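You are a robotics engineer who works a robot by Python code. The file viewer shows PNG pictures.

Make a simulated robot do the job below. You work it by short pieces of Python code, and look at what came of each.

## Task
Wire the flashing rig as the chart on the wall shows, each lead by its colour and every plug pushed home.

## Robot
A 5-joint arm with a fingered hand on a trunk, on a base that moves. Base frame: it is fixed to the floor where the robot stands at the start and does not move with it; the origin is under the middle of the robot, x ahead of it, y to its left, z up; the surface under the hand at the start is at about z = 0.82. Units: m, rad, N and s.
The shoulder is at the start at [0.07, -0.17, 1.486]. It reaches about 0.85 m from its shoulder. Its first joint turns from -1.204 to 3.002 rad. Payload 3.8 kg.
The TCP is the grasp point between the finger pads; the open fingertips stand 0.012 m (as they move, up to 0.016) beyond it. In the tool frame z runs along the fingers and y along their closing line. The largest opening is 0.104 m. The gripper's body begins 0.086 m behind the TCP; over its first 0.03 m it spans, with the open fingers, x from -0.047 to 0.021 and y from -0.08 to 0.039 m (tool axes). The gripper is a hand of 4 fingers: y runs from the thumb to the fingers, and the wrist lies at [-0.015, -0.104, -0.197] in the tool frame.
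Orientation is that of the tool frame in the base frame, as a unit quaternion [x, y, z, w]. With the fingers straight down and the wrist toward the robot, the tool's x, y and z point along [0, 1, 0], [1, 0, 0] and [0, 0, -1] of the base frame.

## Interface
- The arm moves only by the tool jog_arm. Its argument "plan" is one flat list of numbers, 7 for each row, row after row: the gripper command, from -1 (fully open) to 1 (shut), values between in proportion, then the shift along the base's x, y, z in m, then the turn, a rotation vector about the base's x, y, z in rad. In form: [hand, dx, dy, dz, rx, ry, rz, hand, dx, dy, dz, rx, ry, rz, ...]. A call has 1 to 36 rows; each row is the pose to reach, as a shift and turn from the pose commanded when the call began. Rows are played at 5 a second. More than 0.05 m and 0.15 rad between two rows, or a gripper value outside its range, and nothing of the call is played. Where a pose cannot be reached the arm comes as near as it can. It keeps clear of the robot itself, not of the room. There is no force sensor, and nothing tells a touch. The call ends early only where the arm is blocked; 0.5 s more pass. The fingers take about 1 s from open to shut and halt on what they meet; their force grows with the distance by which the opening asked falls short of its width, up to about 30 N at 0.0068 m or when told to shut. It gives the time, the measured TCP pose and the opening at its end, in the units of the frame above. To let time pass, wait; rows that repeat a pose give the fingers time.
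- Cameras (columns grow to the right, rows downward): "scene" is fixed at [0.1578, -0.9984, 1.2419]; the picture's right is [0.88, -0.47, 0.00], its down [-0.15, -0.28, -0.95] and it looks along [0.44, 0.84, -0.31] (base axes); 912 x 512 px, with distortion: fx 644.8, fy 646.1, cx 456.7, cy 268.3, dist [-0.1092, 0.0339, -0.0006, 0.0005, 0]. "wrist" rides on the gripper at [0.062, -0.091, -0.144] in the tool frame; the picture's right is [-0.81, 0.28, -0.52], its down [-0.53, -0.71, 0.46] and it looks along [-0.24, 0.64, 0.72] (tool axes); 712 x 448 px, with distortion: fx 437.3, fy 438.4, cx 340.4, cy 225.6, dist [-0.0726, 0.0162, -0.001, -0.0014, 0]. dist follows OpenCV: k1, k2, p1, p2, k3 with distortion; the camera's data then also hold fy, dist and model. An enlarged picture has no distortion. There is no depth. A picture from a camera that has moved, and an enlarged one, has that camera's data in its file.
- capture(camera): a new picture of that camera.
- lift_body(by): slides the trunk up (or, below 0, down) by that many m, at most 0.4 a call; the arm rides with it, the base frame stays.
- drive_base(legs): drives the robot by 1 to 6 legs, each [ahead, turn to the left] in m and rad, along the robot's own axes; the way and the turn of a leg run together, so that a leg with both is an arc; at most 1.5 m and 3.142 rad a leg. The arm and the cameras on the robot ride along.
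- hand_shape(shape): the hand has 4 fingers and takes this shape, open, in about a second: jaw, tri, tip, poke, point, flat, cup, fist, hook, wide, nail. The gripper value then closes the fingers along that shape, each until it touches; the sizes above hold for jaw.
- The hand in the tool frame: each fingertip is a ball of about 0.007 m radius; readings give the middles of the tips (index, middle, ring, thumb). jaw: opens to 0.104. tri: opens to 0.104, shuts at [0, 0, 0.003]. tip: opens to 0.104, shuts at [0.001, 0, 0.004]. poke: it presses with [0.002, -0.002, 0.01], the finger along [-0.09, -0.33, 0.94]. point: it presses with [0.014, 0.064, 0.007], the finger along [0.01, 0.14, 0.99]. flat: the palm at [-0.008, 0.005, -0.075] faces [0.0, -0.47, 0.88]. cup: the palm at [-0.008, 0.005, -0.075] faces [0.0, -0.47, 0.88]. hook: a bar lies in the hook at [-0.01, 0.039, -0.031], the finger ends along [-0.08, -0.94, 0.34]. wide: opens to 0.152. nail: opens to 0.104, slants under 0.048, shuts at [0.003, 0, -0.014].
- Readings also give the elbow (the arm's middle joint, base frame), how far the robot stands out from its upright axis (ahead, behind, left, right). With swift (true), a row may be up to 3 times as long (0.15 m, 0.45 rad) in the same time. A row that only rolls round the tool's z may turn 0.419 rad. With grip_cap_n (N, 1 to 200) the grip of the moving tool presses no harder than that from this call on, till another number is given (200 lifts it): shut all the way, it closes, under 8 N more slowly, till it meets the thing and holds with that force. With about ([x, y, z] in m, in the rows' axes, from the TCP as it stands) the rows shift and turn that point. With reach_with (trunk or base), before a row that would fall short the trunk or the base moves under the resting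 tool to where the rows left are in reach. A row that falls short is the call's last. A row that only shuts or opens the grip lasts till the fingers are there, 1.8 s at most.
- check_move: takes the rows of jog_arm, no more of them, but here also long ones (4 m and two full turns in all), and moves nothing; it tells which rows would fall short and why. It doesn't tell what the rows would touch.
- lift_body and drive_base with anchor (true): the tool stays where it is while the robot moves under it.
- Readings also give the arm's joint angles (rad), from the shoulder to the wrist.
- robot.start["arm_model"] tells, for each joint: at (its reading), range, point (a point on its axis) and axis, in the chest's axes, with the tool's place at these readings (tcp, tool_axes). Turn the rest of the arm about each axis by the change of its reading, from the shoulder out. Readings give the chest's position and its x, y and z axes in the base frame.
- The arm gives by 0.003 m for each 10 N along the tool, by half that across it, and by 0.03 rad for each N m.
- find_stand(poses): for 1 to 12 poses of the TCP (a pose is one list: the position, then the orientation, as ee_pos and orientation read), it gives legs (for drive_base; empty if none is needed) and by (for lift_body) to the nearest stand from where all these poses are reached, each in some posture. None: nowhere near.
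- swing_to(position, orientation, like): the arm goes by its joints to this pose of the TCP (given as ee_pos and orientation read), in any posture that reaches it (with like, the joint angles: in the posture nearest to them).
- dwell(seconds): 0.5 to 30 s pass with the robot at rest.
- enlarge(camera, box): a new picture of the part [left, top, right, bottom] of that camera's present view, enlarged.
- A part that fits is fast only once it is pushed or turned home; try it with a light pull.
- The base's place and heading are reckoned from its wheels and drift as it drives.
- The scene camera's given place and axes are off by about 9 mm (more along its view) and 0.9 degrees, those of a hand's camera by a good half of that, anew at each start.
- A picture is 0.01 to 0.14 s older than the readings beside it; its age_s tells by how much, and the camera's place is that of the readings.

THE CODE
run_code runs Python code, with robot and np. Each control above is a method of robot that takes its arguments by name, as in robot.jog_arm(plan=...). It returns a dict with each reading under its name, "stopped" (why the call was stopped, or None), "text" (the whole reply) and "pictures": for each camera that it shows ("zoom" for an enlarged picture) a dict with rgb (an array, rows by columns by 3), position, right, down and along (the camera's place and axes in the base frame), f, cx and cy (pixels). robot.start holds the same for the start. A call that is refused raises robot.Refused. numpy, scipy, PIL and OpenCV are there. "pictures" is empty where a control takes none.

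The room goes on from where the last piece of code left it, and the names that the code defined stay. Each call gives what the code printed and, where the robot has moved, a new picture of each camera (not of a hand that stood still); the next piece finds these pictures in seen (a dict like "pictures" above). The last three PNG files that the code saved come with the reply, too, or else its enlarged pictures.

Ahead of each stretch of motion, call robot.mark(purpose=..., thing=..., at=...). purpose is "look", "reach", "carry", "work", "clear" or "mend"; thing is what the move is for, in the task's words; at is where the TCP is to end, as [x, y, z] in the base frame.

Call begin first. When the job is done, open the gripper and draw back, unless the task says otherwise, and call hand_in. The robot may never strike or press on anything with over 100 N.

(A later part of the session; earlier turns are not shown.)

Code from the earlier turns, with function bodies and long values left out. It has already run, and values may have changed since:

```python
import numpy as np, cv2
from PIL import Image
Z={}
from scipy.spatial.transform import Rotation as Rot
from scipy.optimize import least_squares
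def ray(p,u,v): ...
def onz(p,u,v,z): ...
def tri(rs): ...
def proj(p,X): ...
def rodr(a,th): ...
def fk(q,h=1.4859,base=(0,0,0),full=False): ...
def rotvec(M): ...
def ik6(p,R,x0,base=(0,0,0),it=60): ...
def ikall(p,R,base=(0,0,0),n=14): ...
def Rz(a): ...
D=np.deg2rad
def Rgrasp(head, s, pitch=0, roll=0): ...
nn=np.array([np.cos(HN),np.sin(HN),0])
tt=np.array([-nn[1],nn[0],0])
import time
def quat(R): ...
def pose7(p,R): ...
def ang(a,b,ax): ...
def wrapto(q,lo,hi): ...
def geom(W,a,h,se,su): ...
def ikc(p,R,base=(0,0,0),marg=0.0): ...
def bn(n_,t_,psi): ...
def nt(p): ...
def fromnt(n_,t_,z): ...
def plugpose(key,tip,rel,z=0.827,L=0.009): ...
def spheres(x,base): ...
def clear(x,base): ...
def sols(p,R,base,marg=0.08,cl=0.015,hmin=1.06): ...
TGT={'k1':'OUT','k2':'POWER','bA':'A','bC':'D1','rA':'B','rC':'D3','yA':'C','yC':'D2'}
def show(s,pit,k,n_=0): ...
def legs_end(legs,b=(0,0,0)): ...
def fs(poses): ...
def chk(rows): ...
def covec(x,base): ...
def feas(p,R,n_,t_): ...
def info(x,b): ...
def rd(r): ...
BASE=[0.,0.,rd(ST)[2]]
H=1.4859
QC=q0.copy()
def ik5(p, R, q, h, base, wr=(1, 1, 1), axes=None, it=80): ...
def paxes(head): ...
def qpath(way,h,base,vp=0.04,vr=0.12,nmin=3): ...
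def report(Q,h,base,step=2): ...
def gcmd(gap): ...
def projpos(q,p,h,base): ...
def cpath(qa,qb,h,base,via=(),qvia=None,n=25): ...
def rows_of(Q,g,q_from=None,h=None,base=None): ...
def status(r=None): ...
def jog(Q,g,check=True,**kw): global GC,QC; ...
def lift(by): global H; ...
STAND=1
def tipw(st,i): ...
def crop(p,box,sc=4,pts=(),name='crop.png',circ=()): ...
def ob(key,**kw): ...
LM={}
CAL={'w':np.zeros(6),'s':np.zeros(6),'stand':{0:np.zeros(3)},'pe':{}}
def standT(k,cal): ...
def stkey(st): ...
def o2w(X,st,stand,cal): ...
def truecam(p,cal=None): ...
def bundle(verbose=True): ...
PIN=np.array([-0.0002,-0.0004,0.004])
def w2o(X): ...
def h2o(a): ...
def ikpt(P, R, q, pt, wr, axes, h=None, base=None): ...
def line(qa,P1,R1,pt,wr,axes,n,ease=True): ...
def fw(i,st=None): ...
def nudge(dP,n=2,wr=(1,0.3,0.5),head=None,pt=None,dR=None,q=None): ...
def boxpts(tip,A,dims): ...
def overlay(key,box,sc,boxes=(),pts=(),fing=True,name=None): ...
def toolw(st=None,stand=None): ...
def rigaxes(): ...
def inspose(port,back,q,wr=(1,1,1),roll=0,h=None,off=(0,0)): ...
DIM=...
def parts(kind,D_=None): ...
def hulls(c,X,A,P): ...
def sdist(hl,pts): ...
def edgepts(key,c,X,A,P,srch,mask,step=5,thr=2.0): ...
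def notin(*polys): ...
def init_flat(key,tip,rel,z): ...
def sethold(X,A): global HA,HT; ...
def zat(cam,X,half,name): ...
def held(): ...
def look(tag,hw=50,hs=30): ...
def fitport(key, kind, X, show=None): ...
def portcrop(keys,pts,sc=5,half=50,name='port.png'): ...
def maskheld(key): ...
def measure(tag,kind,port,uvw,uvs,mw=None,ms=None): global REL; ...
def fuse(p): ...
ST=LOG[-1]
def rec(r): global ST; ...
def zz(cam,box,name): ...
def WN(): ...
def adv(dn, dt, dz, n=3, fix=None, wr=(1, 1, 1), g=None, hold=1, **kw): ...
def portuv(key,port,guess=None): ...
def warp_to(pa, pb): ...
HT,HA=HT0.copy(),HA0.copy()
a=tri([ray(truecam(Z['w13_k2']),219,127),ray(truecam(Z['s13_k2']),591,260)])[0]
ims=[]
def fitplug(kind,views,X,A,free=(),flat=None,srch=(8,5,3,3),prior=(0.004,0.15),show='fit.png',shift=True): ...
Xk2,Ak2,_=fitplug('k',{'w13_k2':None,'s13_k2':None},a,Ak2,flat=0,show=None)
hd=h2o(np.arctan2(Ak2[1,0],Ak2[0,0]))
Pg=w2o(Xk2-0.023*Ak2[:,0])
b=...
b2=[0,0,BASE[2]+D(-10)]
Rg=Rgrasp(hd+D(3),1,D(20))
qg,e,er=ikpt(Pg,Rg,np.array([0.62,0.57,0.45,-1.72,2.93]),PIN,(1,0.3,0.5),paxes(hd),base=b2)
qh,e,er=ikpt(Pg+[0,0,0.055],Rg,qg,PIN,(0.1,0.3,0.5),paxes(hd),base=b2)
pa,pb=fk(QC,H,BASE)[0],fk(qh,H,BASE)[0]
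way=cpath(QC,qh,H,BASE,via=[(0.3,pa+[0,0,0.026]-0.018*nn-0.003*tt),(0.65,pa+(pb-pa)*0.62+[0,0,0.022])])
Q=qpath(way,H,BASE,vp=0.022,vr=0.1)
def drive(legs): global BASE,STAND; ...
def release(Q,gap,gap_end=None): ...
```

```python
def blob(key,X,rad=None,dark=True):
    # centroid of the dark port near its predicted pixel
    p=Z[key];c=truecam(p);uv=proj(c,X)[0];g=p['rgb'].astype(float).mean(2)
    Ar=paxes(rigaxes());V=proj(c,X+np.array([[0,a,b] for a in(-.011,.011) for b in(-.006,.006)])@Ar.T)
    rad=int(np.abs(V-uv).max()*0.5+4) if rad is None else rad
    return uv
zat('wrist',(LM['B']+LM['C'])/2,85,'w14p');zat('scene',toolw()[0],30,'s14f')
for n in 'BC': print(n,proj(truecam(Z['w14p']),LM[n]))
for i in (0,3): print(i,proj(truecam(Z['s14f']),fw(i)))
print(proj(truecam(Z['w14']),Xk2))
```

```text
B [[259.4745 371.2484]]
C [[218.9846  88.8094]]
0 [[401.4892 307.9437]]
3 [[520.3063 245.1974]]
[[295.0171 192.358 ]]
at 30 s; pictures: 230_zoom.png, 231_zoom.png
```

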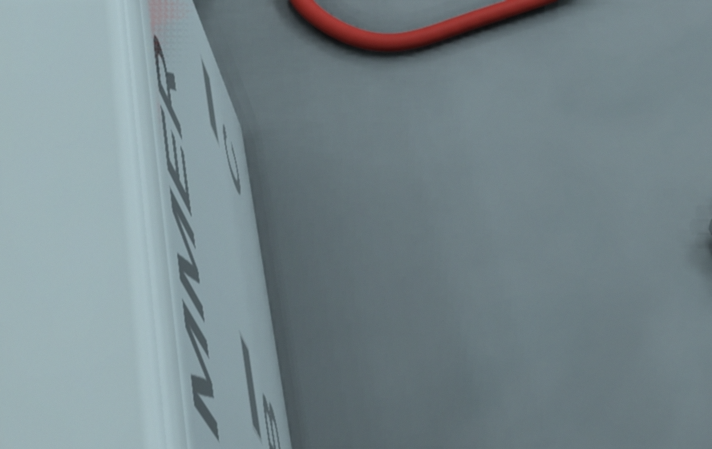

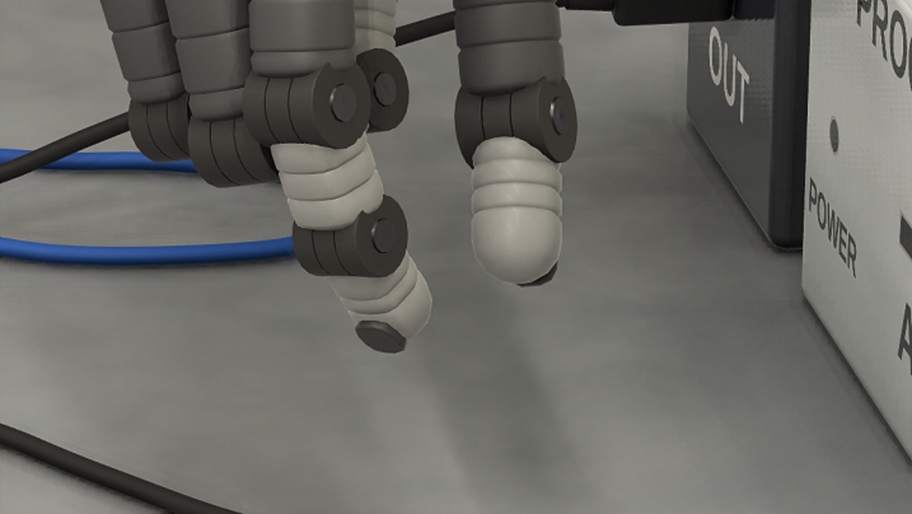

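```python
ob('w14p',B=(250.5,386,2),C=(209.8,100,2));ob('s14f',f0=(390,303,3),f3=(517,239,3),POWER=(834.5,135))
ob('w14',k2u=(288,210,2));ob('w13_k2',k2u=(219,127,3));ob('s13_k2',k2u=(591,260,3))
bundle()
Xk2,Ak2,_=fitplug('k',{'w14':notin([[398,140],[712,100],[712,448],[440,335],[398,290]]),'s13_k2':None},LM['k2u'],Ak2,flat=0,show=None)
ZTAB=Xk2[2]-0.0054;print('table',ZTAB)
hd=h2o(np.arctan2(Ak2[1,0],Ak2[0,0]));Pg=w2o(Xk2-0.0235*Ak2[:,0]);Pg[2]=ZTAB+0.0075
Q=line(QC,Pg,Rgrasp(hd+D(2),1,D(20)),PIN,(1,0.3,0.5),paxes(hd),7)
jog(Q,GC)
Z['W15']=WN();zat('wrist',Xk2-0.018*Ak2[:,0],55,'w15');zat('scene',Xk2-0.018*Ak2[:,0],22,'s15')
```

```text
cost 24.655518344549616 w [ 0.0003  0.0032 -0.0032 -0.0069  0.0012 -0.0065] s [-0.0041  0.007  -0.0166  0.0042 -0.0016  0.0021] stands {0: array([0., 0., 0.]), 1: array([ 0.0015, -0.0011,  0.012 ]), 2: array([0.0007, 0.0008, 0.0084])}
  big w2_k f0 [ 4.7014 -0.3234]
fit k n 197 med|r| 0.32 tip [ 0.678  -0.0189  0.8257] head -45.83 pitch 0.02 roll -0.00 ray miss mm 0.09
table 0.820309497679844
end err mm 0.02 rot [0.65 1.47 0.69] q [ 0.66  0.57  0.34 -1.65  2.93]
t 31.7 stop None gap 0.0291 ee(nt) [ 0.6585 -0.0074  0.8322] ee-fk mm [-1.4  0.9  0.5] rot deg [-0.03 -0.04 -0.11] dq [ 0.004  0.001 -0.006  0.002  0.   ] dh 0.0009 tips [0.0011, 0.0214, 0.0043] [0.0001, -0.0206, 0.003]
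at 32 s; pictures: scene, wrist, 236_zoom.png, 237_zoom.png
```

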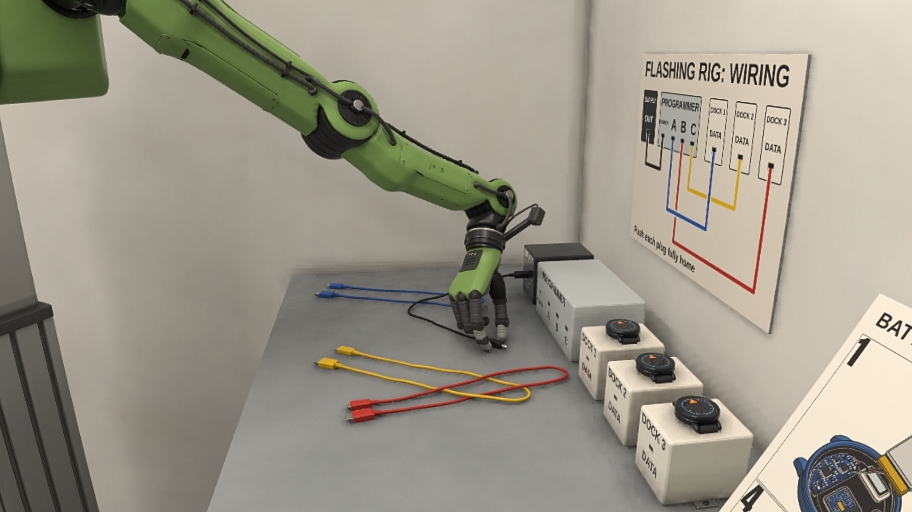

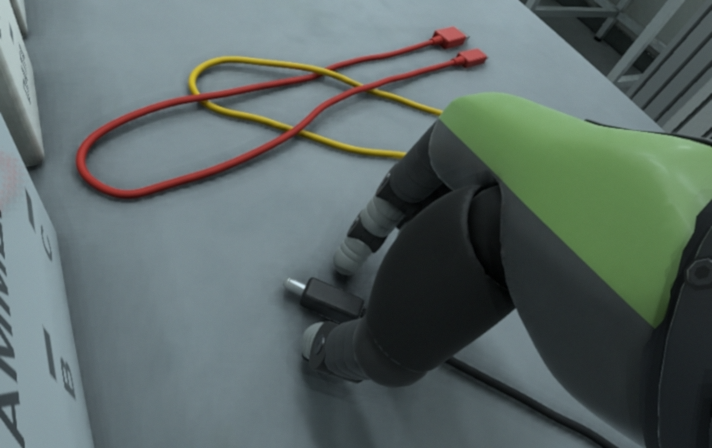

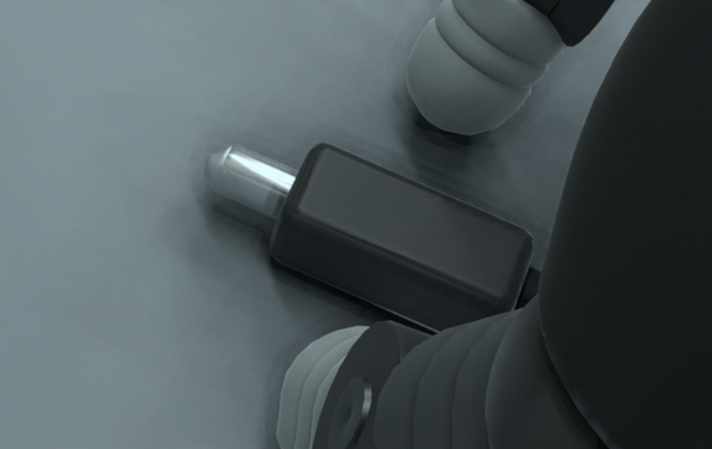

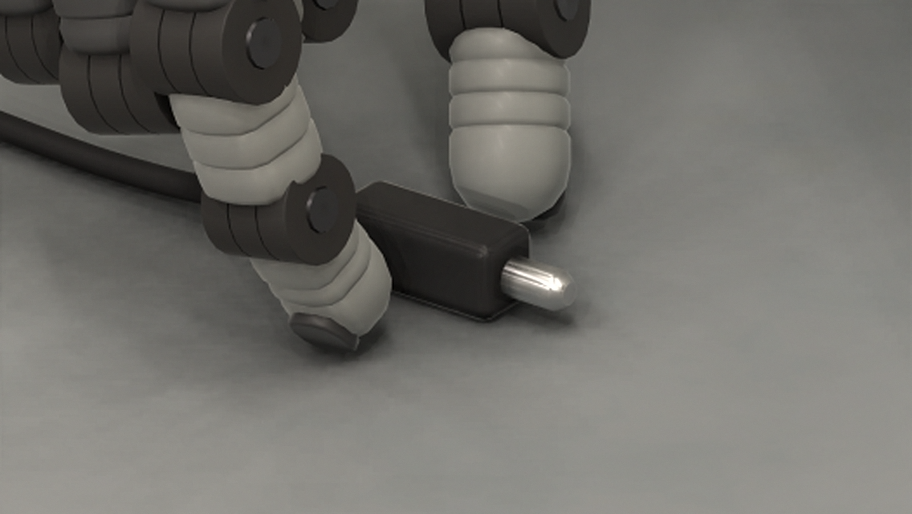

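```python
Xk2,Ak2,_=fitplug('k',{'w15':notin([[430,335],[545,295],[545,0],[712,0],[712,448],[430,448]]),'s15':notin([0,0,395,400],[445,100,575,225])},Xk2,Ak2,flat=0,show=None)
def relf(X,A,uvw,uvs,kw,ks):
    P,e=tri([ray(truecam(Z[kw]),*uvw),ray(truecam(Z[ks]),*uvs)]);return np.round(1000*A.T@(P-X),1),np.round(1000*e[0],2)
print('index by cameras',relf(Xk2,Ak2,(468,72),(336,287),'w15','s15'),'by readings',[np.round(1000*Ak2.T@(fw(i)-Xk2),1) for i in (0,3)])
Q=nudge(0.0008*Ak2[:,0]+[0,0,-0.0005],1,head=hd)
jog(np.r_[Q,Q],[gcmd(0.02),1],grip_cap_n=8)
Z['W16']=WN();zat('wrist',Xk2-0.018*Ak2[:,0],55,'w16');zat('scene',Xk2-0.018*Ak2[:,0],22,'s16')
```

```text
fit k n 176 med|r| 0.59 tip [ 0.6782 -0.0185  0.8255] head -45.57 pitch 0.00 roll 0.01 ray miss mm 0.06
index by cameras (array([-22.3, -21.8,   2.6]), np.float64(0.52)) by readings [array([-22.2, -21.7,   2.7]), array([-25.2,  20.2,   4.1])]
end err mm 0.00 rot [0.08 0.16 0.09] q [ 0.66  0.57  0.33 -1.64  2.93]
t 33.1 stop None gap 0.014 ee(nt) [ 0.6599 -0.008   0.8315] ee-fk mm [-0.6  0.9  0.3] rot deg [ 0.04 -0.01 -0.12] dq [ 0.002 -0.    -0.003 -0.001  0.003] dh 0.0009 tips [0.0004, 0.0108, 0.0029] [0.0004, -0.0107, 0.0022]
at 33 s; pictures: scene, wrist, 243_zoom.png, 244_zoom.png
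```

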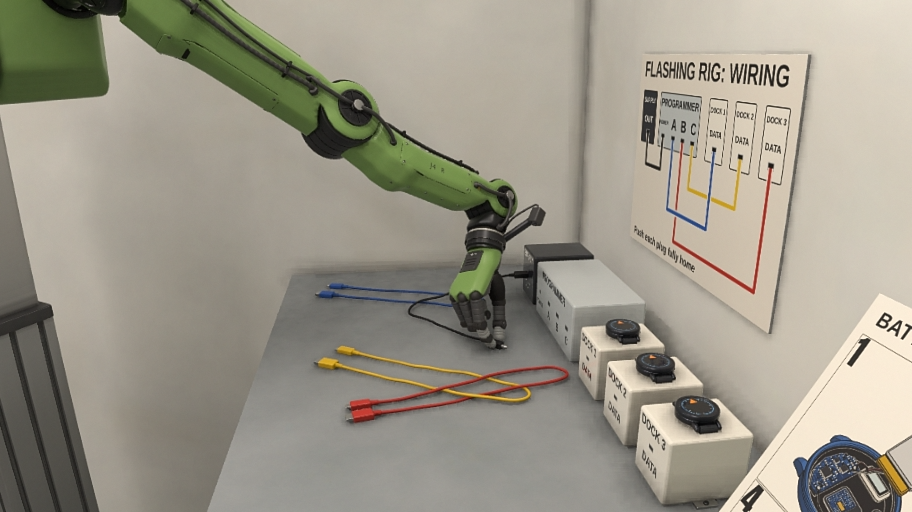

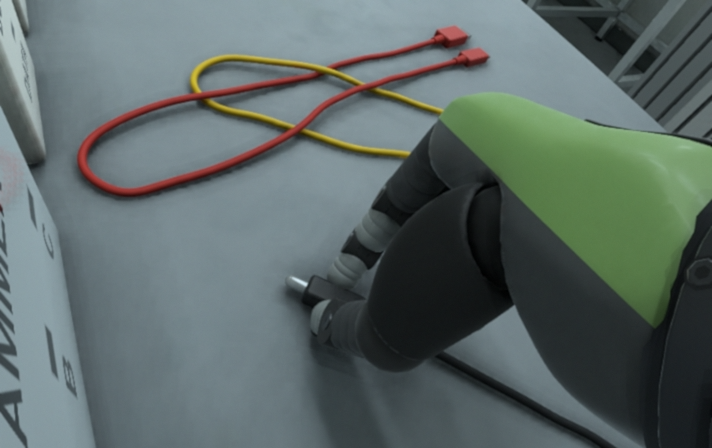

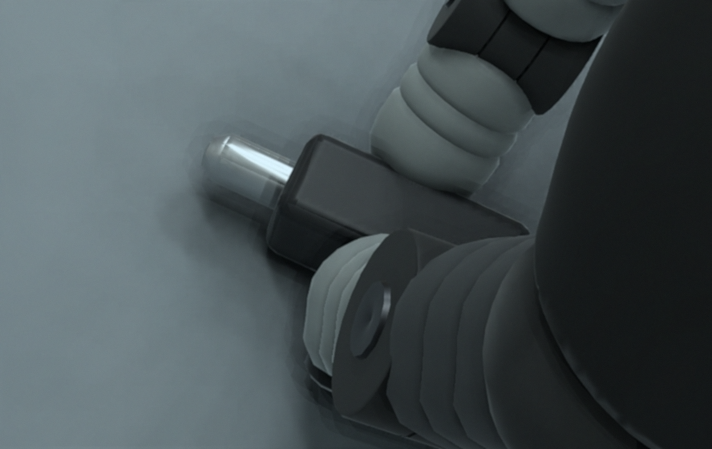

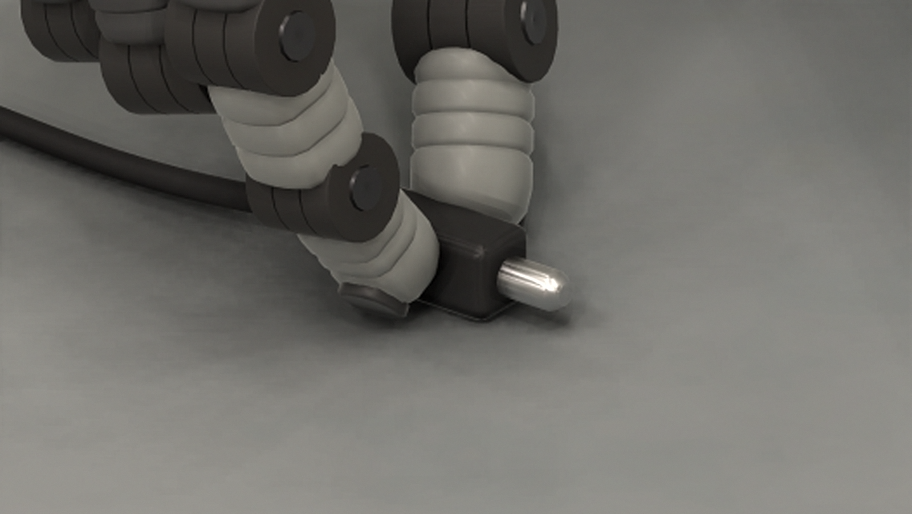

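```python
X,A,_=fitplug('k',{'w16':lambda p,m=maskheld('w16'),n=notin([[300,230],[535,235],[535,0],[712,0],[712,448],[300,448]]):m(p) and n(p),'s16':notin([0,0,440,400],[405,100,540,222])},Xk2,Ak2,show=None)
sethold(X,A)
def carry_to(port,back,q_guess,wr,via,vp=0.025,vr=0.09,qvia=None,go=True,**kw):
    qi,e,er=inspose(port,back,q_guess,wr);print('target',qi,e,er)
    pa,pb=fk(QC,H,BASE)[0],fk(qi,H,BASE)[0]
    way=cpath(QC,qi,H,BASE,via=[(s,pa+(pb-pa)*f+fromnt(*o)) for s,f,o in via],qvia=qvia)
    Q=qpath(way,H,BASE,vp=vp,vr=vr);report(Q,H,BASE,3)
    if go: jog(np.r_[Q,Q[-1:]],1,**kw)
    return Q
robot.mark(purpose='carry',thing='black lead, second plug, to POWER',at=[float(v) for v in w2o(LM['POWER']-0.03*nn)])
carry_to('POWER',0.008,np.array([0.5,0.58,0.88,-1.53,2.39]),(0.01,1,1),[(0.2,0.12,(0,0,0.016)),(0.5,0.48,(-0.004,0,0.017)),(0.8,0.82,(-0.006,0,0.006))],grip_cap_n=20)
look('17');print(portuv('w17','POWER'),portuv('s17','POWER'))
```

```text
fit k n 104 med|r| 0.31 tip [ 0.6775 -0.0187  0.8252] head -46.75 pitch -1.23 roll 2.22 ray miss mm 0.17
HT [0.021  0.0017 0.0136] axis [0.9407 0.0607 0.3337]
target [ 0.4233  0.5761  0.9802 -1.5172  2.3937] 1.350681949325137e-07 [14.7568  0.0006  0.0003]
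0 [ 0.66  0.58  0.36 -1.67  2.9 ] [ 0.663 -0.006  0.838] cl 0.054 xhead -42 z [ 0.22 -0.2  -0.95]
3 [ 0.61  0.58  0.6  -1.77  2.7 ] [0.682 0.032 0.865] cl 0.074 xhead -30 z [ 0.22 -0.09 -0.97]
6 [ 0.53  0.57  0.8  -1.71  2.56] [0.7   0.068 0.87 ] cl 0.070 xhead -18 z [ 0.27  0.06 -0.96]
9 [ 0.45  0.57  0.95 -1.58  2.43] [0.719 0.093 0.871] cl 0.053 xhead -5 z [ 0.32  0.19 -0.93]
11 [ 0.42  0.58  0.98 -1.52  2.39] [0.726 0.101 0.871] cl 0.046 xhead -1 z [ 0.33  0.24 -0.91]
t 36.2 stop None gap 0.0099 ee(nt) [0.7265 0.1018 0.8727] ee-fk mm [0.3 1.2 1.5] rot deg [-0.1   0.19  0.  ] dq [ 0.006  0.002 -0.006  0.    -0.003] dh 0.0000 tips [0.0013, 0.0102, 0.0029] [-0.0003, -0.0086, 0.0024]
[213.9593 150.1333] [542.8974 261.648 ]
at 36 s; pictures: scene, wrist, 250_zoom.png, 251_zoom.png
```

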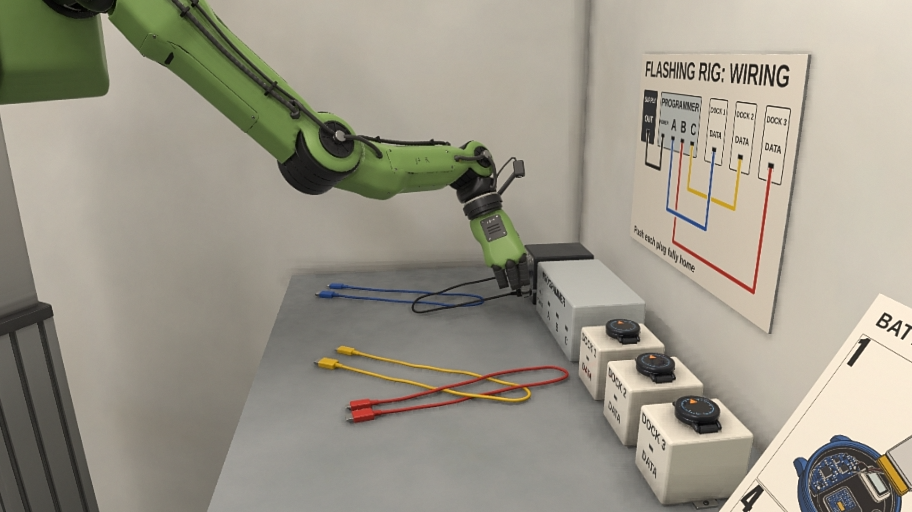

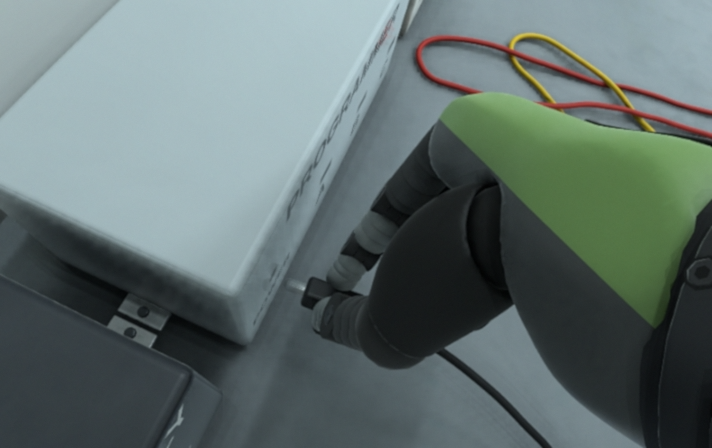

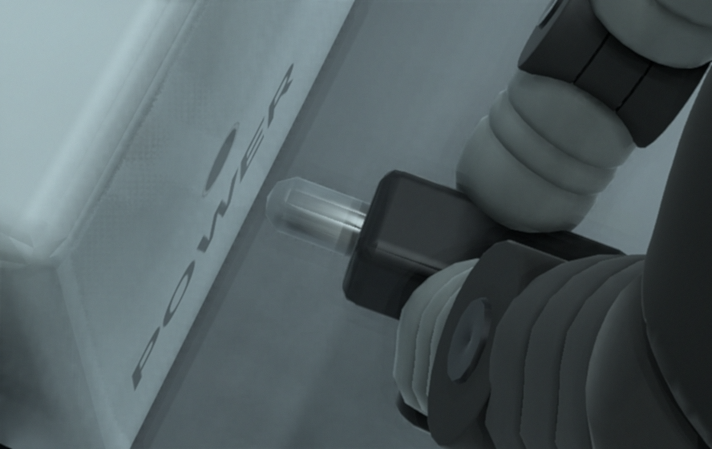

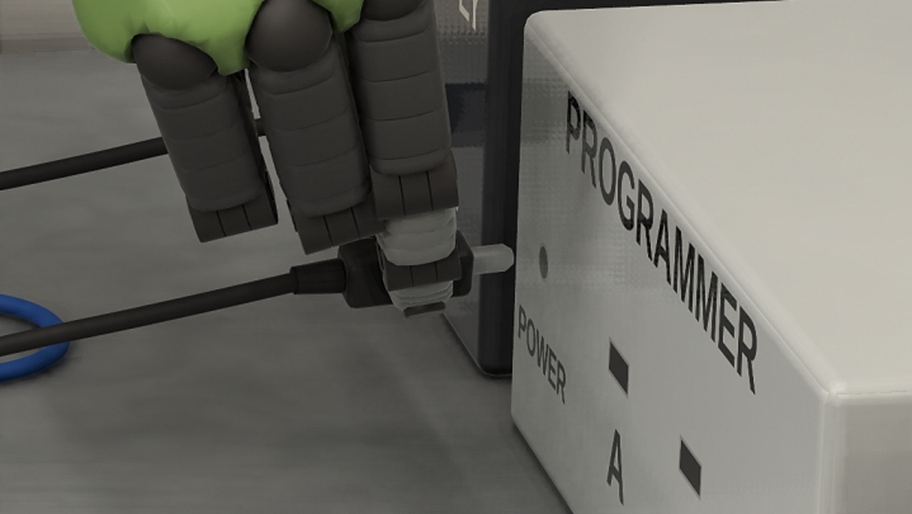

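```python
def darkc(key,uv,half=45):
    # centroid of the dark blob at uv
    g=Z[key]['rgb'].astype(np.float32).mean(2);g=cv2.GaussianBlur(g,(0,0),0.8);u,v=int(round(uv[0])),int(round(uv[1]))
    x0,y0=max(u-half,0),max(v-half,0);w=g[y0:v+half,x0:u+half]
    lo=g[v-1:v+2,u-1:u+2].mean();hi=np.median(w);m=(w<(lo+hi)/2).astype(np.uint8)
    n,lab=cv2.connectedComponents(m);mm=lab==lab[v-y0,u-x0];ys,xs=np.nonzero(mm)
    print(key,'blob px',mm.sum(),'extent',np.ptp(xs),np.ptp(ys));return np.array([xs.mean()+x0,ys.mean()+y0])
uw,us=darkc('w17',(222,159)),darkc('s17',(543,262),25);print(uw,us)
ob('w17',POWER=uw);ob('s17',POWER=us,A=darkc('s17',(619,366),35),B=darkc('s17',(690,466),35));ob('W17',A=(327,170,0.7),B=(360,105,0.7))
bundle()
X0=tri([ray(truecam(Z['w17']),269,198),ray(truecam(Z['s17']),513,258)])[0];sethold(X0,held()[1])
X,A=measure('17','k','POWER',uw,us,mw=notin([505,235,712,448]),ms=notin([300,150,462,252]))
```

```text
w17 blob px 527 extent 30 61
s17 blob px 220 extent 8 31
[220.2846 159.0285] [543.0182 261.3182]
s17 blob px 561 extent 18 49
s17 blob px 664 extent 21 54
cost 35.54669194009746 w [ 0.0004  0.0032 -0.0031 -0.0067  0.0009 -0.0069] s [-0.0039  0.0069 -0.0163  0.004  -0.0019  0.0022] stands {0: array([0., 0., 0.]), 1: array([ 0.0014, -0.0009,  0.0118]), 2: array([0.0016, 0.0025, 0.0057])}
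  big w2_k f0 [ 4.8613 -0.3553]
  big W17 B [ 1.2709 -2.6584]
HT [0.0209 0.0008 0.0153] axis [0.9407 0.0607 0.3337]
fit k n 129 med|r| 0.30 tip [0.7518 0.1107 0.8663] head 3.97 pitch 2.35 roll 15.07 ray miss mm 0.03
port-tip mm (n,t,z) [ 6.15 -1.57 -0.84] via LM [ 6.15 -1.58 -0.89] [2.8058929443037435e-05, 2.805892944274818e-05]
HT [0.0207 0.0007 0.0148] axis [ 0.951  -0.0199  0.3086]
at 36 s; pictures: fit.png
```

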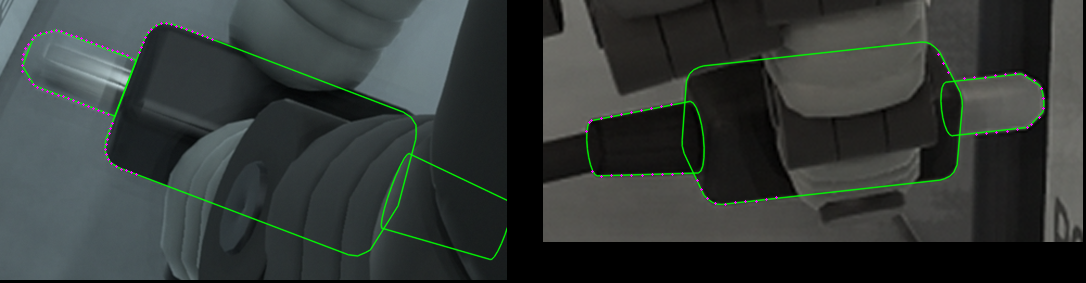

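```python
robot.mark(purpose='work',thing='black lead, plug into POWER',at=[float(v) for v in w2o(LM['POWER']-0.015*nn)])
adv(5.0,-1.4,-0.6,3,fix=A,wr=(0.01,1,1))
look('18');print(portuv('w18','POWER'),portuv('s18','POWER'))
```

```text
end err mm 0.00 rot [0.09 0.   0.  ] q [ 0.51  0.57  0.85 -1.52  2.4 ]
t 37.7 stop None gap 0.0099 ee(nt) [0.7316 0.1007 0.8713] ee-fk mm [ 0.2 -0.1 -0.3] rot deg [-0.03 -0.11  0.01] dq [-0.004  0.     0.     0.004  0.001] dh 0.0000 tips [0.0013, 0.0102, 0.0029] [-0.0003, -0.0086, 0.0024]
[259.4248 185.0469] [513.2598 244.1032]
at 38 s; pictures: scene, wrist, 257_zoom.png, 258_zoom.png
```

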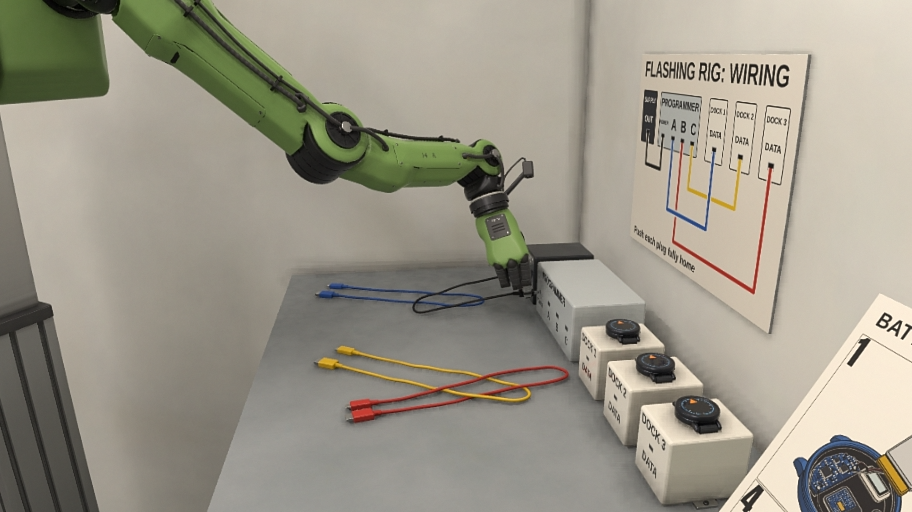

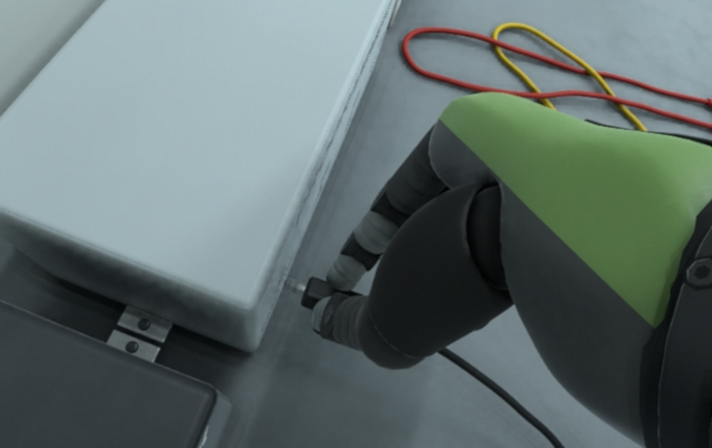

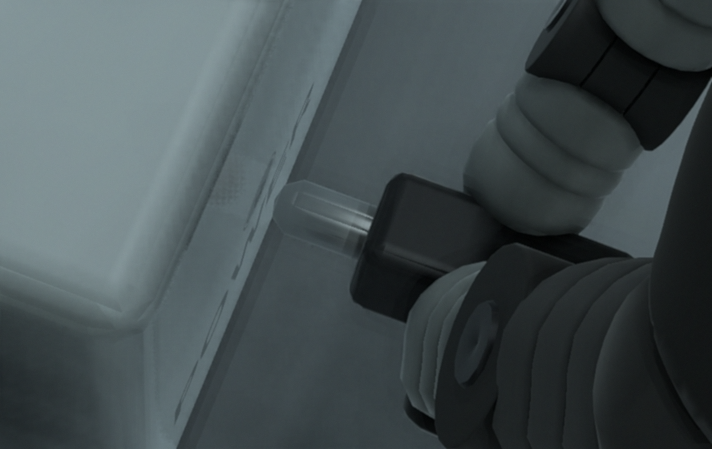

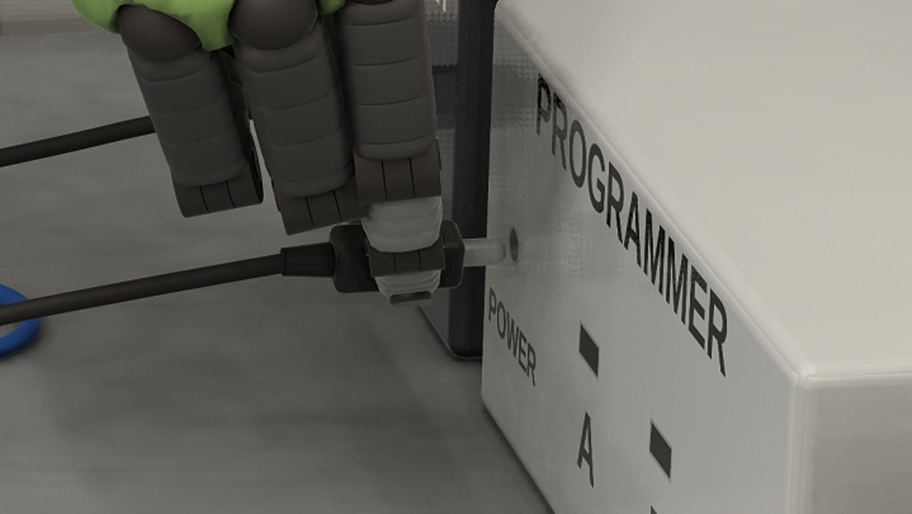

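```python
X,A=measure('18','k','POWER',(260.5,190),portuv('s18','POWER'),mw=notin([505,235,712,448]),ms=notin([330,150,445,226]))
portcrop(['w18','s18'],[(260.5,190),portuv('s18','POWER')],sc=3)
```

```text
fit k n 139 med|r| 0.32 tip [0.756  0.1093 0.8641] head 0.05 pitch 0.16 roll 15.68 ray miss mm 0.15
port-tip mm (n,t,z) [1.86 0.16 1.22] via LM [ 1.96 -0.17  1.35] [0.00017842449151699483, 0.0001784244915170883]
HT [0.0209 0.0007 0.0147] axis [ 0.95   -0.0188  0.3116]
at 38 s; pictures: fit.png, port.png
```

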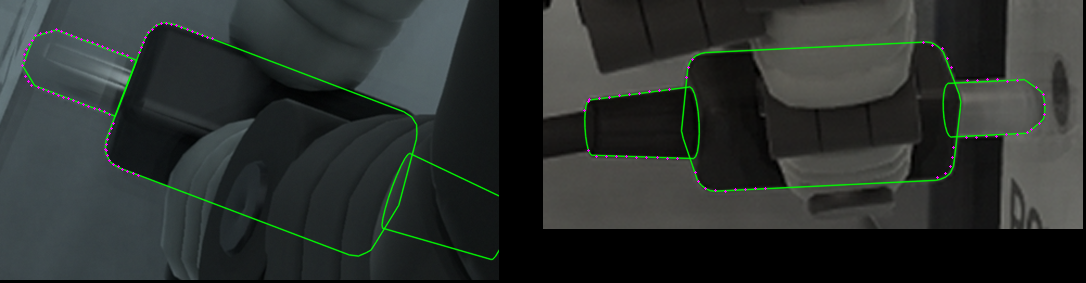

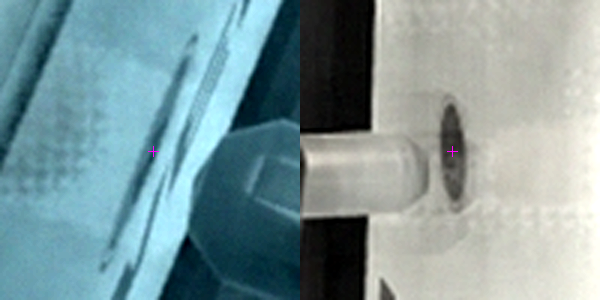

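```python
def push(W,wr=(1,1,1),fix=None,hold=1,g=None,**kw):
    hn=h2o(rigaxes());Ar=paxes(hn);pa,Ra=fk(QC,H,BASE);P0=pa+Ra@HT;R1=Ra
    if fix is not None:
        v=paxes(rigaxes()).T@rotvec(paxes(rigaxes())@fix.T)
        if wr[0]<0.1: v=np.cross(paxes(rigaxes()).T@fix[:,0],[1,0,0])
        R1=Rot.from_rotvec(Ar@v).as_matrix()@Ra
    Q=[];q=QC
    for w in W:
        q,e,er=ikpt(P0+Ar@np.array(w)/1000,R1,q,HT,wr,Ar);Q.append(q)
    print('end rot err',np.round(er,2),'pos %.2f'%(1000*e))
    return jog(np.array(Q+[q]*hold),GC if g is None else g,**kw)
push([(0.8,0,1.4),(3,0,1.4),(6,0.1,1.4),(9,0.6,1.4),(12,1.4,1.4),(14.5,2.1,1.4),(16.5,2.6,1.4)],wr=(0.01,1,1))
look('19')
```

```text
end rot err [1.41 0.   0.  ] pos 0.00
t 39.5 stop None gap 0.01 ee(nt) [0.7444 0.1017 0.8727] ee-fk mm [-3.5 -1.5 -0.3] rot deg [-0.32  0.3  -0.01] dq [-0.003  0.    -0.002 -0.005  0.001] dh 0.0002 tips [0.0008, 0.0111, 0.0032] [-0.0012, -0.0087, 0.0006]
at 39 s; pictures: scene, wrist, 264_zoom.png, 265_zoom.png
```

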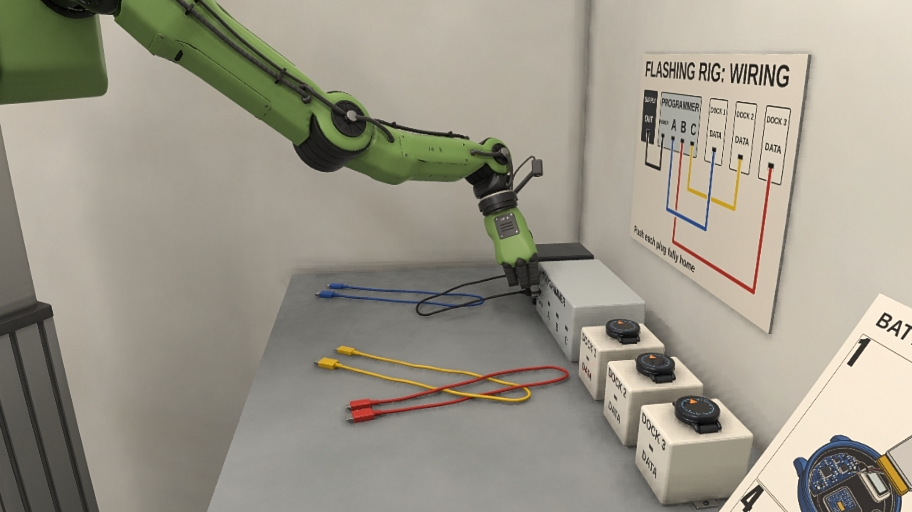

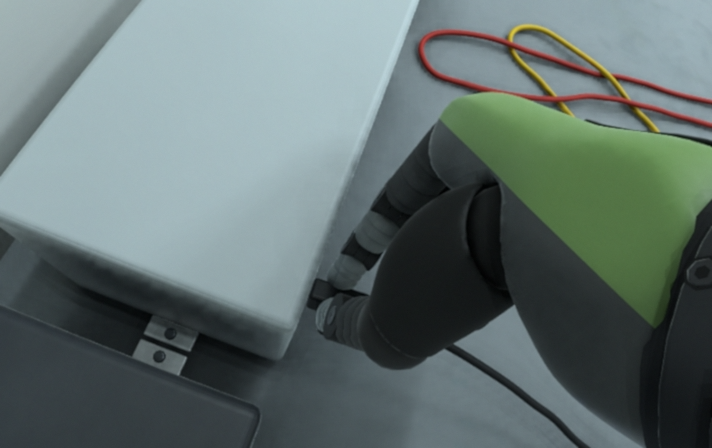

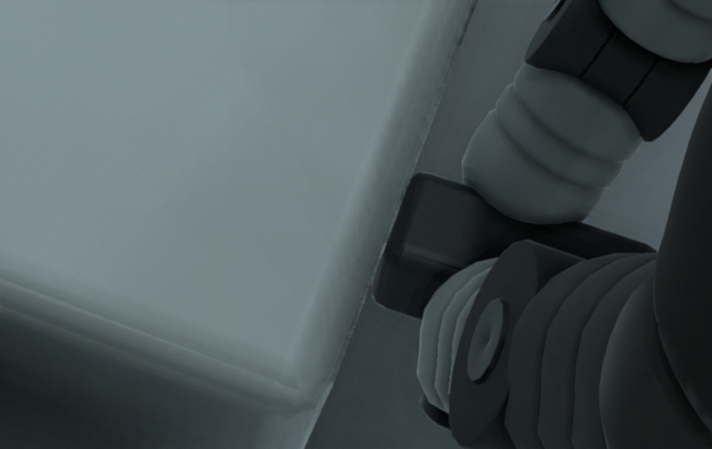

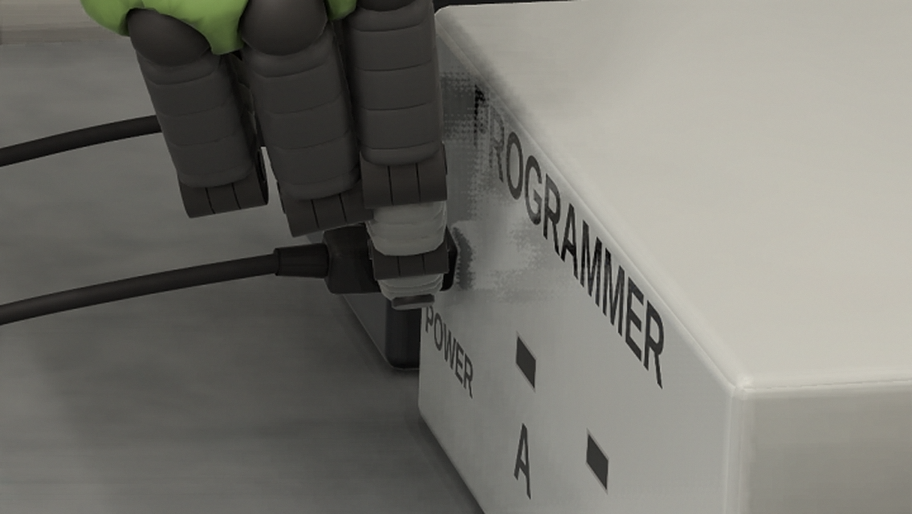

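```python
def pullcheck(tag0,tag1,W,kind,port,wr=(1,1,1),thing=''):
    robot.mark(purpose='work',thing='light pull: '+thing,at=[float(v) for v in ST['ee_pos']])
    push(W,wr=wr,hold=0)
    X=LM[port]-0.015*nn;Z['W'+tag1]=WN();zat('scene',X,26,'s'+tag1)
    a=warp_to(Z['s'+tag0],Z['s'+tag1]);b=Z['s'+tag1]['rgb']
    Ar=paxes(rigaxes());c=truecam(Z['s'+tag1]);P=parts(kind)
    im=np.clip(np.dstack([a.mean(2),b.mean(2),b.mean(2)])*1.6,0,255).astype(np.uint8);im2=np.ascontiguousarray(b.copy())
    for V,E in hulls(c,LM[port]+Ar[:,0]*DIM[kind]['Lt']/1000,Ar,P)[1:]: cv2.polylines(im2,[np.round(V*16).astype(np.int32)],True,(0,255,0),1,cv2.LINE_AA,4)
    Image.fromarray(cv2.resize(np.hstack([im[170:340,280:600],im2[170:340,280:600]]),None,fx=1.8,fy=1.8,interpolation=cv2.INTER_CUBIC)).save('cmp.png')
pullcheck('19','20',[(-3.5,-1.6,0),(-6.8,-2.6,0),(-6.8,-2.6,0)],'k','POWER',wr=(0.01,1,1),thing='black lead at POWER')
```

```text
end rot err [-0.81 -0.   -0.  ] pos 0.00
t 40.1 stop None gap 0.0098 ee(nt) [0.743  0.1006 0.8729] ee-fk mm [ 1.9 -0.1 -0.1] rot deg [ 0.07 -0.14  0.09] dq [ 0.     0.002 -0.007  0.008  0.001] dh 0.0002 tips [0.0013, 0.0106, 0.0027] [0.0011, -0.0104, 0.0033]
at 40 s; pictures: scene, wrist, cmp.png
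```

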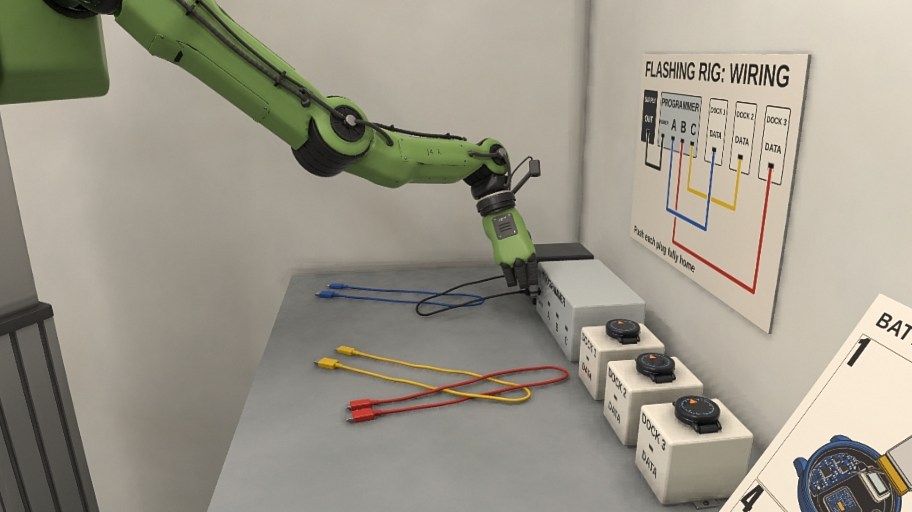

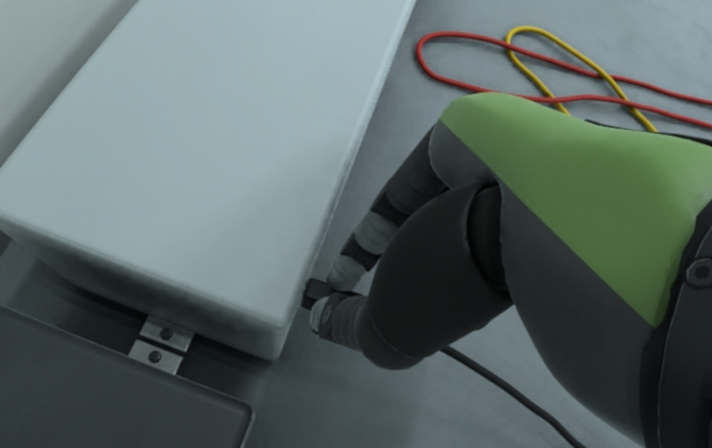

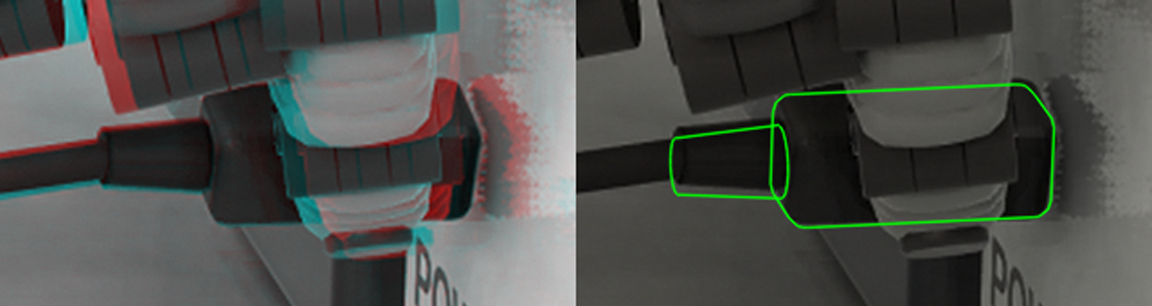

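```python
for k,uv in [('W14',(502,85)),('W14',(583,82)),('W15',(612,78))]: print('floor',nt(onz(truecam(Z[k]),*uv,0.0)))
FIT={}
for nm,kind,key,tip,rel,views in [('yA','A','w_y',(27,360),(318,316),('w_y','s_yr')),('yC','C','w_y',(42,118),(304,102),('w_y','s_yr')),('bA','A','w1_b',(212,296),(434,383),('w1_b','s_b')),('bC','C','w1_b',(357,88),(548,173),('w1_b','s_b')),('rA','A','w_red',(312,372),(467,148),('w_red','s_yr')),('rC','C','w_red',(194,254),(362,54),('w_red','s_yr'))]:
    FIT[nm]=fitplug(kind,{k:None for k in views},*init_flat(key,tip,rel,0.8245),flat=0,show=None)[:2]
GB={'A':0.0228,'C':0.0206,'k':0.023}
def gpose(nm,pit,dyaw=0):
    X,A=FIT[nm];hd=h2o(np.arctan2(A[1,0],A[0,0]));P=w2o(X-GB[nm[1]]*A[:,0]);P[2]=ZTAB+0.007;return P,Rgrasp(hd+D(dyaw),1,D(pit)),hd
def ipose(nm,pit):
    hn=h2o(rigaxes());P=w2o(LM[TGT[nm]])-0.017*paxes(hn)[:,0]+[0,0,0.003];return P,Rgrasp(hn,1,D(pit)),hn
def both(nm,b,pit,marg=0.08):
    P,R,_=gpose(nm,pit);g=[x for x in sols(P-R@PIN,R,b,marg,0.01,1.08) if x[5]<1.48]
    P,R,_=ipose(nm,pit);i=[x for x in sols(P-R@PIN,R,b,marg,0.01,1.08) if x[5]<1.48]
    return g,i
for dist in (0.15,0.2,0.25,0.3):
    b=legs_end([[-dist,0]],BASE)
    for pit in (24,30):
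        g,i=both('rC',b,pit);print(dist,nt([b[0],b[1],0])[:2],pit,[info(x,b) for x in g],'|',[info(x,b) for x in i])
```

```text
floor [-1.3291 -1.3918  0.    ]
floor [-2.1055 -1.3841  0.    ]
floor [-1.7976 -1.0047  0.    ]
fit A n 207 med|r| 0.23 tip [ 0.3927 -0.0275  0.8233] head 151.13 pitch -0.02 roll 0.00 ray miss mm 0.19
fit C n 169 med|r| 0.20 tip [0.4187 0.0135 0.8229] head 149.32 pitch -0.01 roll 0.00 ray miss mm 0.13
fit A n 232 med|r| 0.32 tip [0.3677 0.2596 0.8235] head 161.60 pitch -0.05 roll -0.01 ray miss mm 0.24
fit C n 148 med|r| 0.25 tip [0.3846 0.3043 0.8243] head 161.52 pitch 0.02 roll 0.01 ray miss mm 0.13
fit A n 214 med|r| 0.32 tip [ 0.4432 -0.1923  0.8235] head 191.93 pitch -0.01 roll 0.00 ray miss mm 0.09
fit C n 198 med|r| 0.27 tip [ 0.4414 -0.1631  0.8229] head 189.17 pitch -0.02 roll 0.00 ray miss mm 0.06
0.15 [-0.08   -0.1267] 24 [] | []
0.15 [-0.08   -0.1267] 30 [] | ['q=[ 0.46  0.93  0.13 -0.73  2.25] h=1.35 sv=0.045 dn=-4.3 dt=1.1 dz=2.5 cl=0.05']
0.2 [-0.107  -0.1688] 24 [] | ['q=[ 0.62  0.98  0.24 -1.    2.06] h=1.29 sv=0.062 dn=-3.4 dt=0.3 dz=1.4 cl=0.04']
0.2 [-0.107  -0.1688] 30 ['q=[-1.07  1.82  1.18  1.2   1.47] h=1.18 sv=0.169 dn=1.8 dt=0.7 dz=-1.7 cl=0.04'] | ['q=[ 0.48  0.94  0.32 -0.93  2.23] h=1.32 sv=0.054 dn=-3.5 dt=0.0 dz=1.8 cl=0.05']
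0.25 [-0.134  -0.2109] 24 ['q=[-0.99  1.88  1.2   1.11  1.51] h=1.16 sv=0.163 dn=1.9 dt=1.0 dz=-1.6 cl=0.05'] | ['q=[ 0.69  1.04  0.53 -1.33  1.98] h=1.19 sv=0.083 dn=-2.6 dt=-0.4 dz=0.4 cl=0.04']
0.25 [-0.134  -0.2109] 30 ['q=[-0.97  1.91  1.13  1.28  1.6 ] h=1.13 sv=0.169 dn=1.9 dt=0.9 dz=-1.3 cl=0.04'] | ['q=[ 0.55  0.99  0.52 -1.18  2.16] h=1.24 sv=0.072 dn=-2.6 dt=-0.5 dz=0.8 cl=0.05']
0.3 [-0.161  -0.2529] 24 ['q=[-0.88  1.99  1.12  1.23  1.65] h=1.09 sv=0.161 dn=2.0 dt=1.2 dz=-1.1 cl=0.05'] | []
0.3 [-0.161  -0.2529] 30 [] | []
at 40 s; pictures: none, as the robot has not moved
```

```python
def rng_(L):
    if not L: return '-'
    out=[];a=L[0];p=L[0]
    for v in L[1:]+[999]:
        if v-p>2: out.append('%d..%d'%(a,p));a=v
        p=v
    return ','.join(out)
t0=time.time()
for n_,t_ in [(0,0),(-0.04,-0.1),(0,-0.12),(-0.03,-0.2),(0.0,-0.2),(0.04,-0.2),(-0.02,-0.27)]:
    row=''
    for nm in ('rC','rA','yA','yC','bA','bC'):
        G=[];I=[]
        for ps in range(-6,91,2):
            b=bn(n_,t_,ps);g,i=both(nm,b,27,0.1)
            if g: G.append(ps)
            if any(abs(covec(x,b)[0][:3]@nn)<D(1.6)/0.01 and covec(x,b)[1]>0.055 for x in i): I.append(ps)
        row+=' | %s G %s I %s'%(nm,rng_(G),rng_(I))
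    print((n_,t_),row)
```

```text
(0, 0)  | rC G -2..2 I 2..16 | rA G -4..-2 I 36..48 | yA G 0..22,52..70,76..76 I 30..46 | yC G 6..68 I 10..28 | bA G 38..84 I 40..52 | bC G 42..88 I 20..38
(-0.04, -0.1)  | rC G 12..18 I 14..24 | rA G 10..14 I 46..52 | yA G 14..72 I 42..50 | yC G 20..74 I 22..34 | bA G 48..90 I 52..56 | bC G 54..90 I 32..42
(0, -0.12)  | rC G 10..18 I 12..28 | rA G 8..14 I 48..56 | yA G 16..68 I 42..54 | yC G 20..70 I 22..38 | bA G 52..90 I 52..60 | bC G 56..90 I 32..46
(-0.03, -0.2)  | rC G 20..32 I 20..34 | rA G 18..28 I 56..60 | yA G 26..74 I 52..56 | yC G 30..76 I 30..44 | bA G 60..90 I 62..64 | bC G 64..90 I 40..50
(0.0, -0.2)  | rC G 18..30 I 20..36 | rA G 16..26 I 56..62 | yA G 26..72 I 50..58 | yC G 30..74 I 30..44 | bA G 60..90 I 60..64 | bC G 64..90 I 40..52
(0.04, -0.2)  | rC G 16..28 I 18..38 | rA G 14..22 I 56..64 | yA G 30..70 I 50..60 | yC G 30..72 I 30..44 | bA G 60..90 I 60..66 | bC G 64..90 I 40..54
(-0.02, -0.27)  | rC G 28..42 I 26..42 | rA G 24..38 I 64..66 | yA G 34..78 I 58..62 | yC G 38..80 I 38..50 | bA G 66..90 I - | bC G 72..90 I 48..56
at 40 s; pictures: none, as the robot has not moved
```

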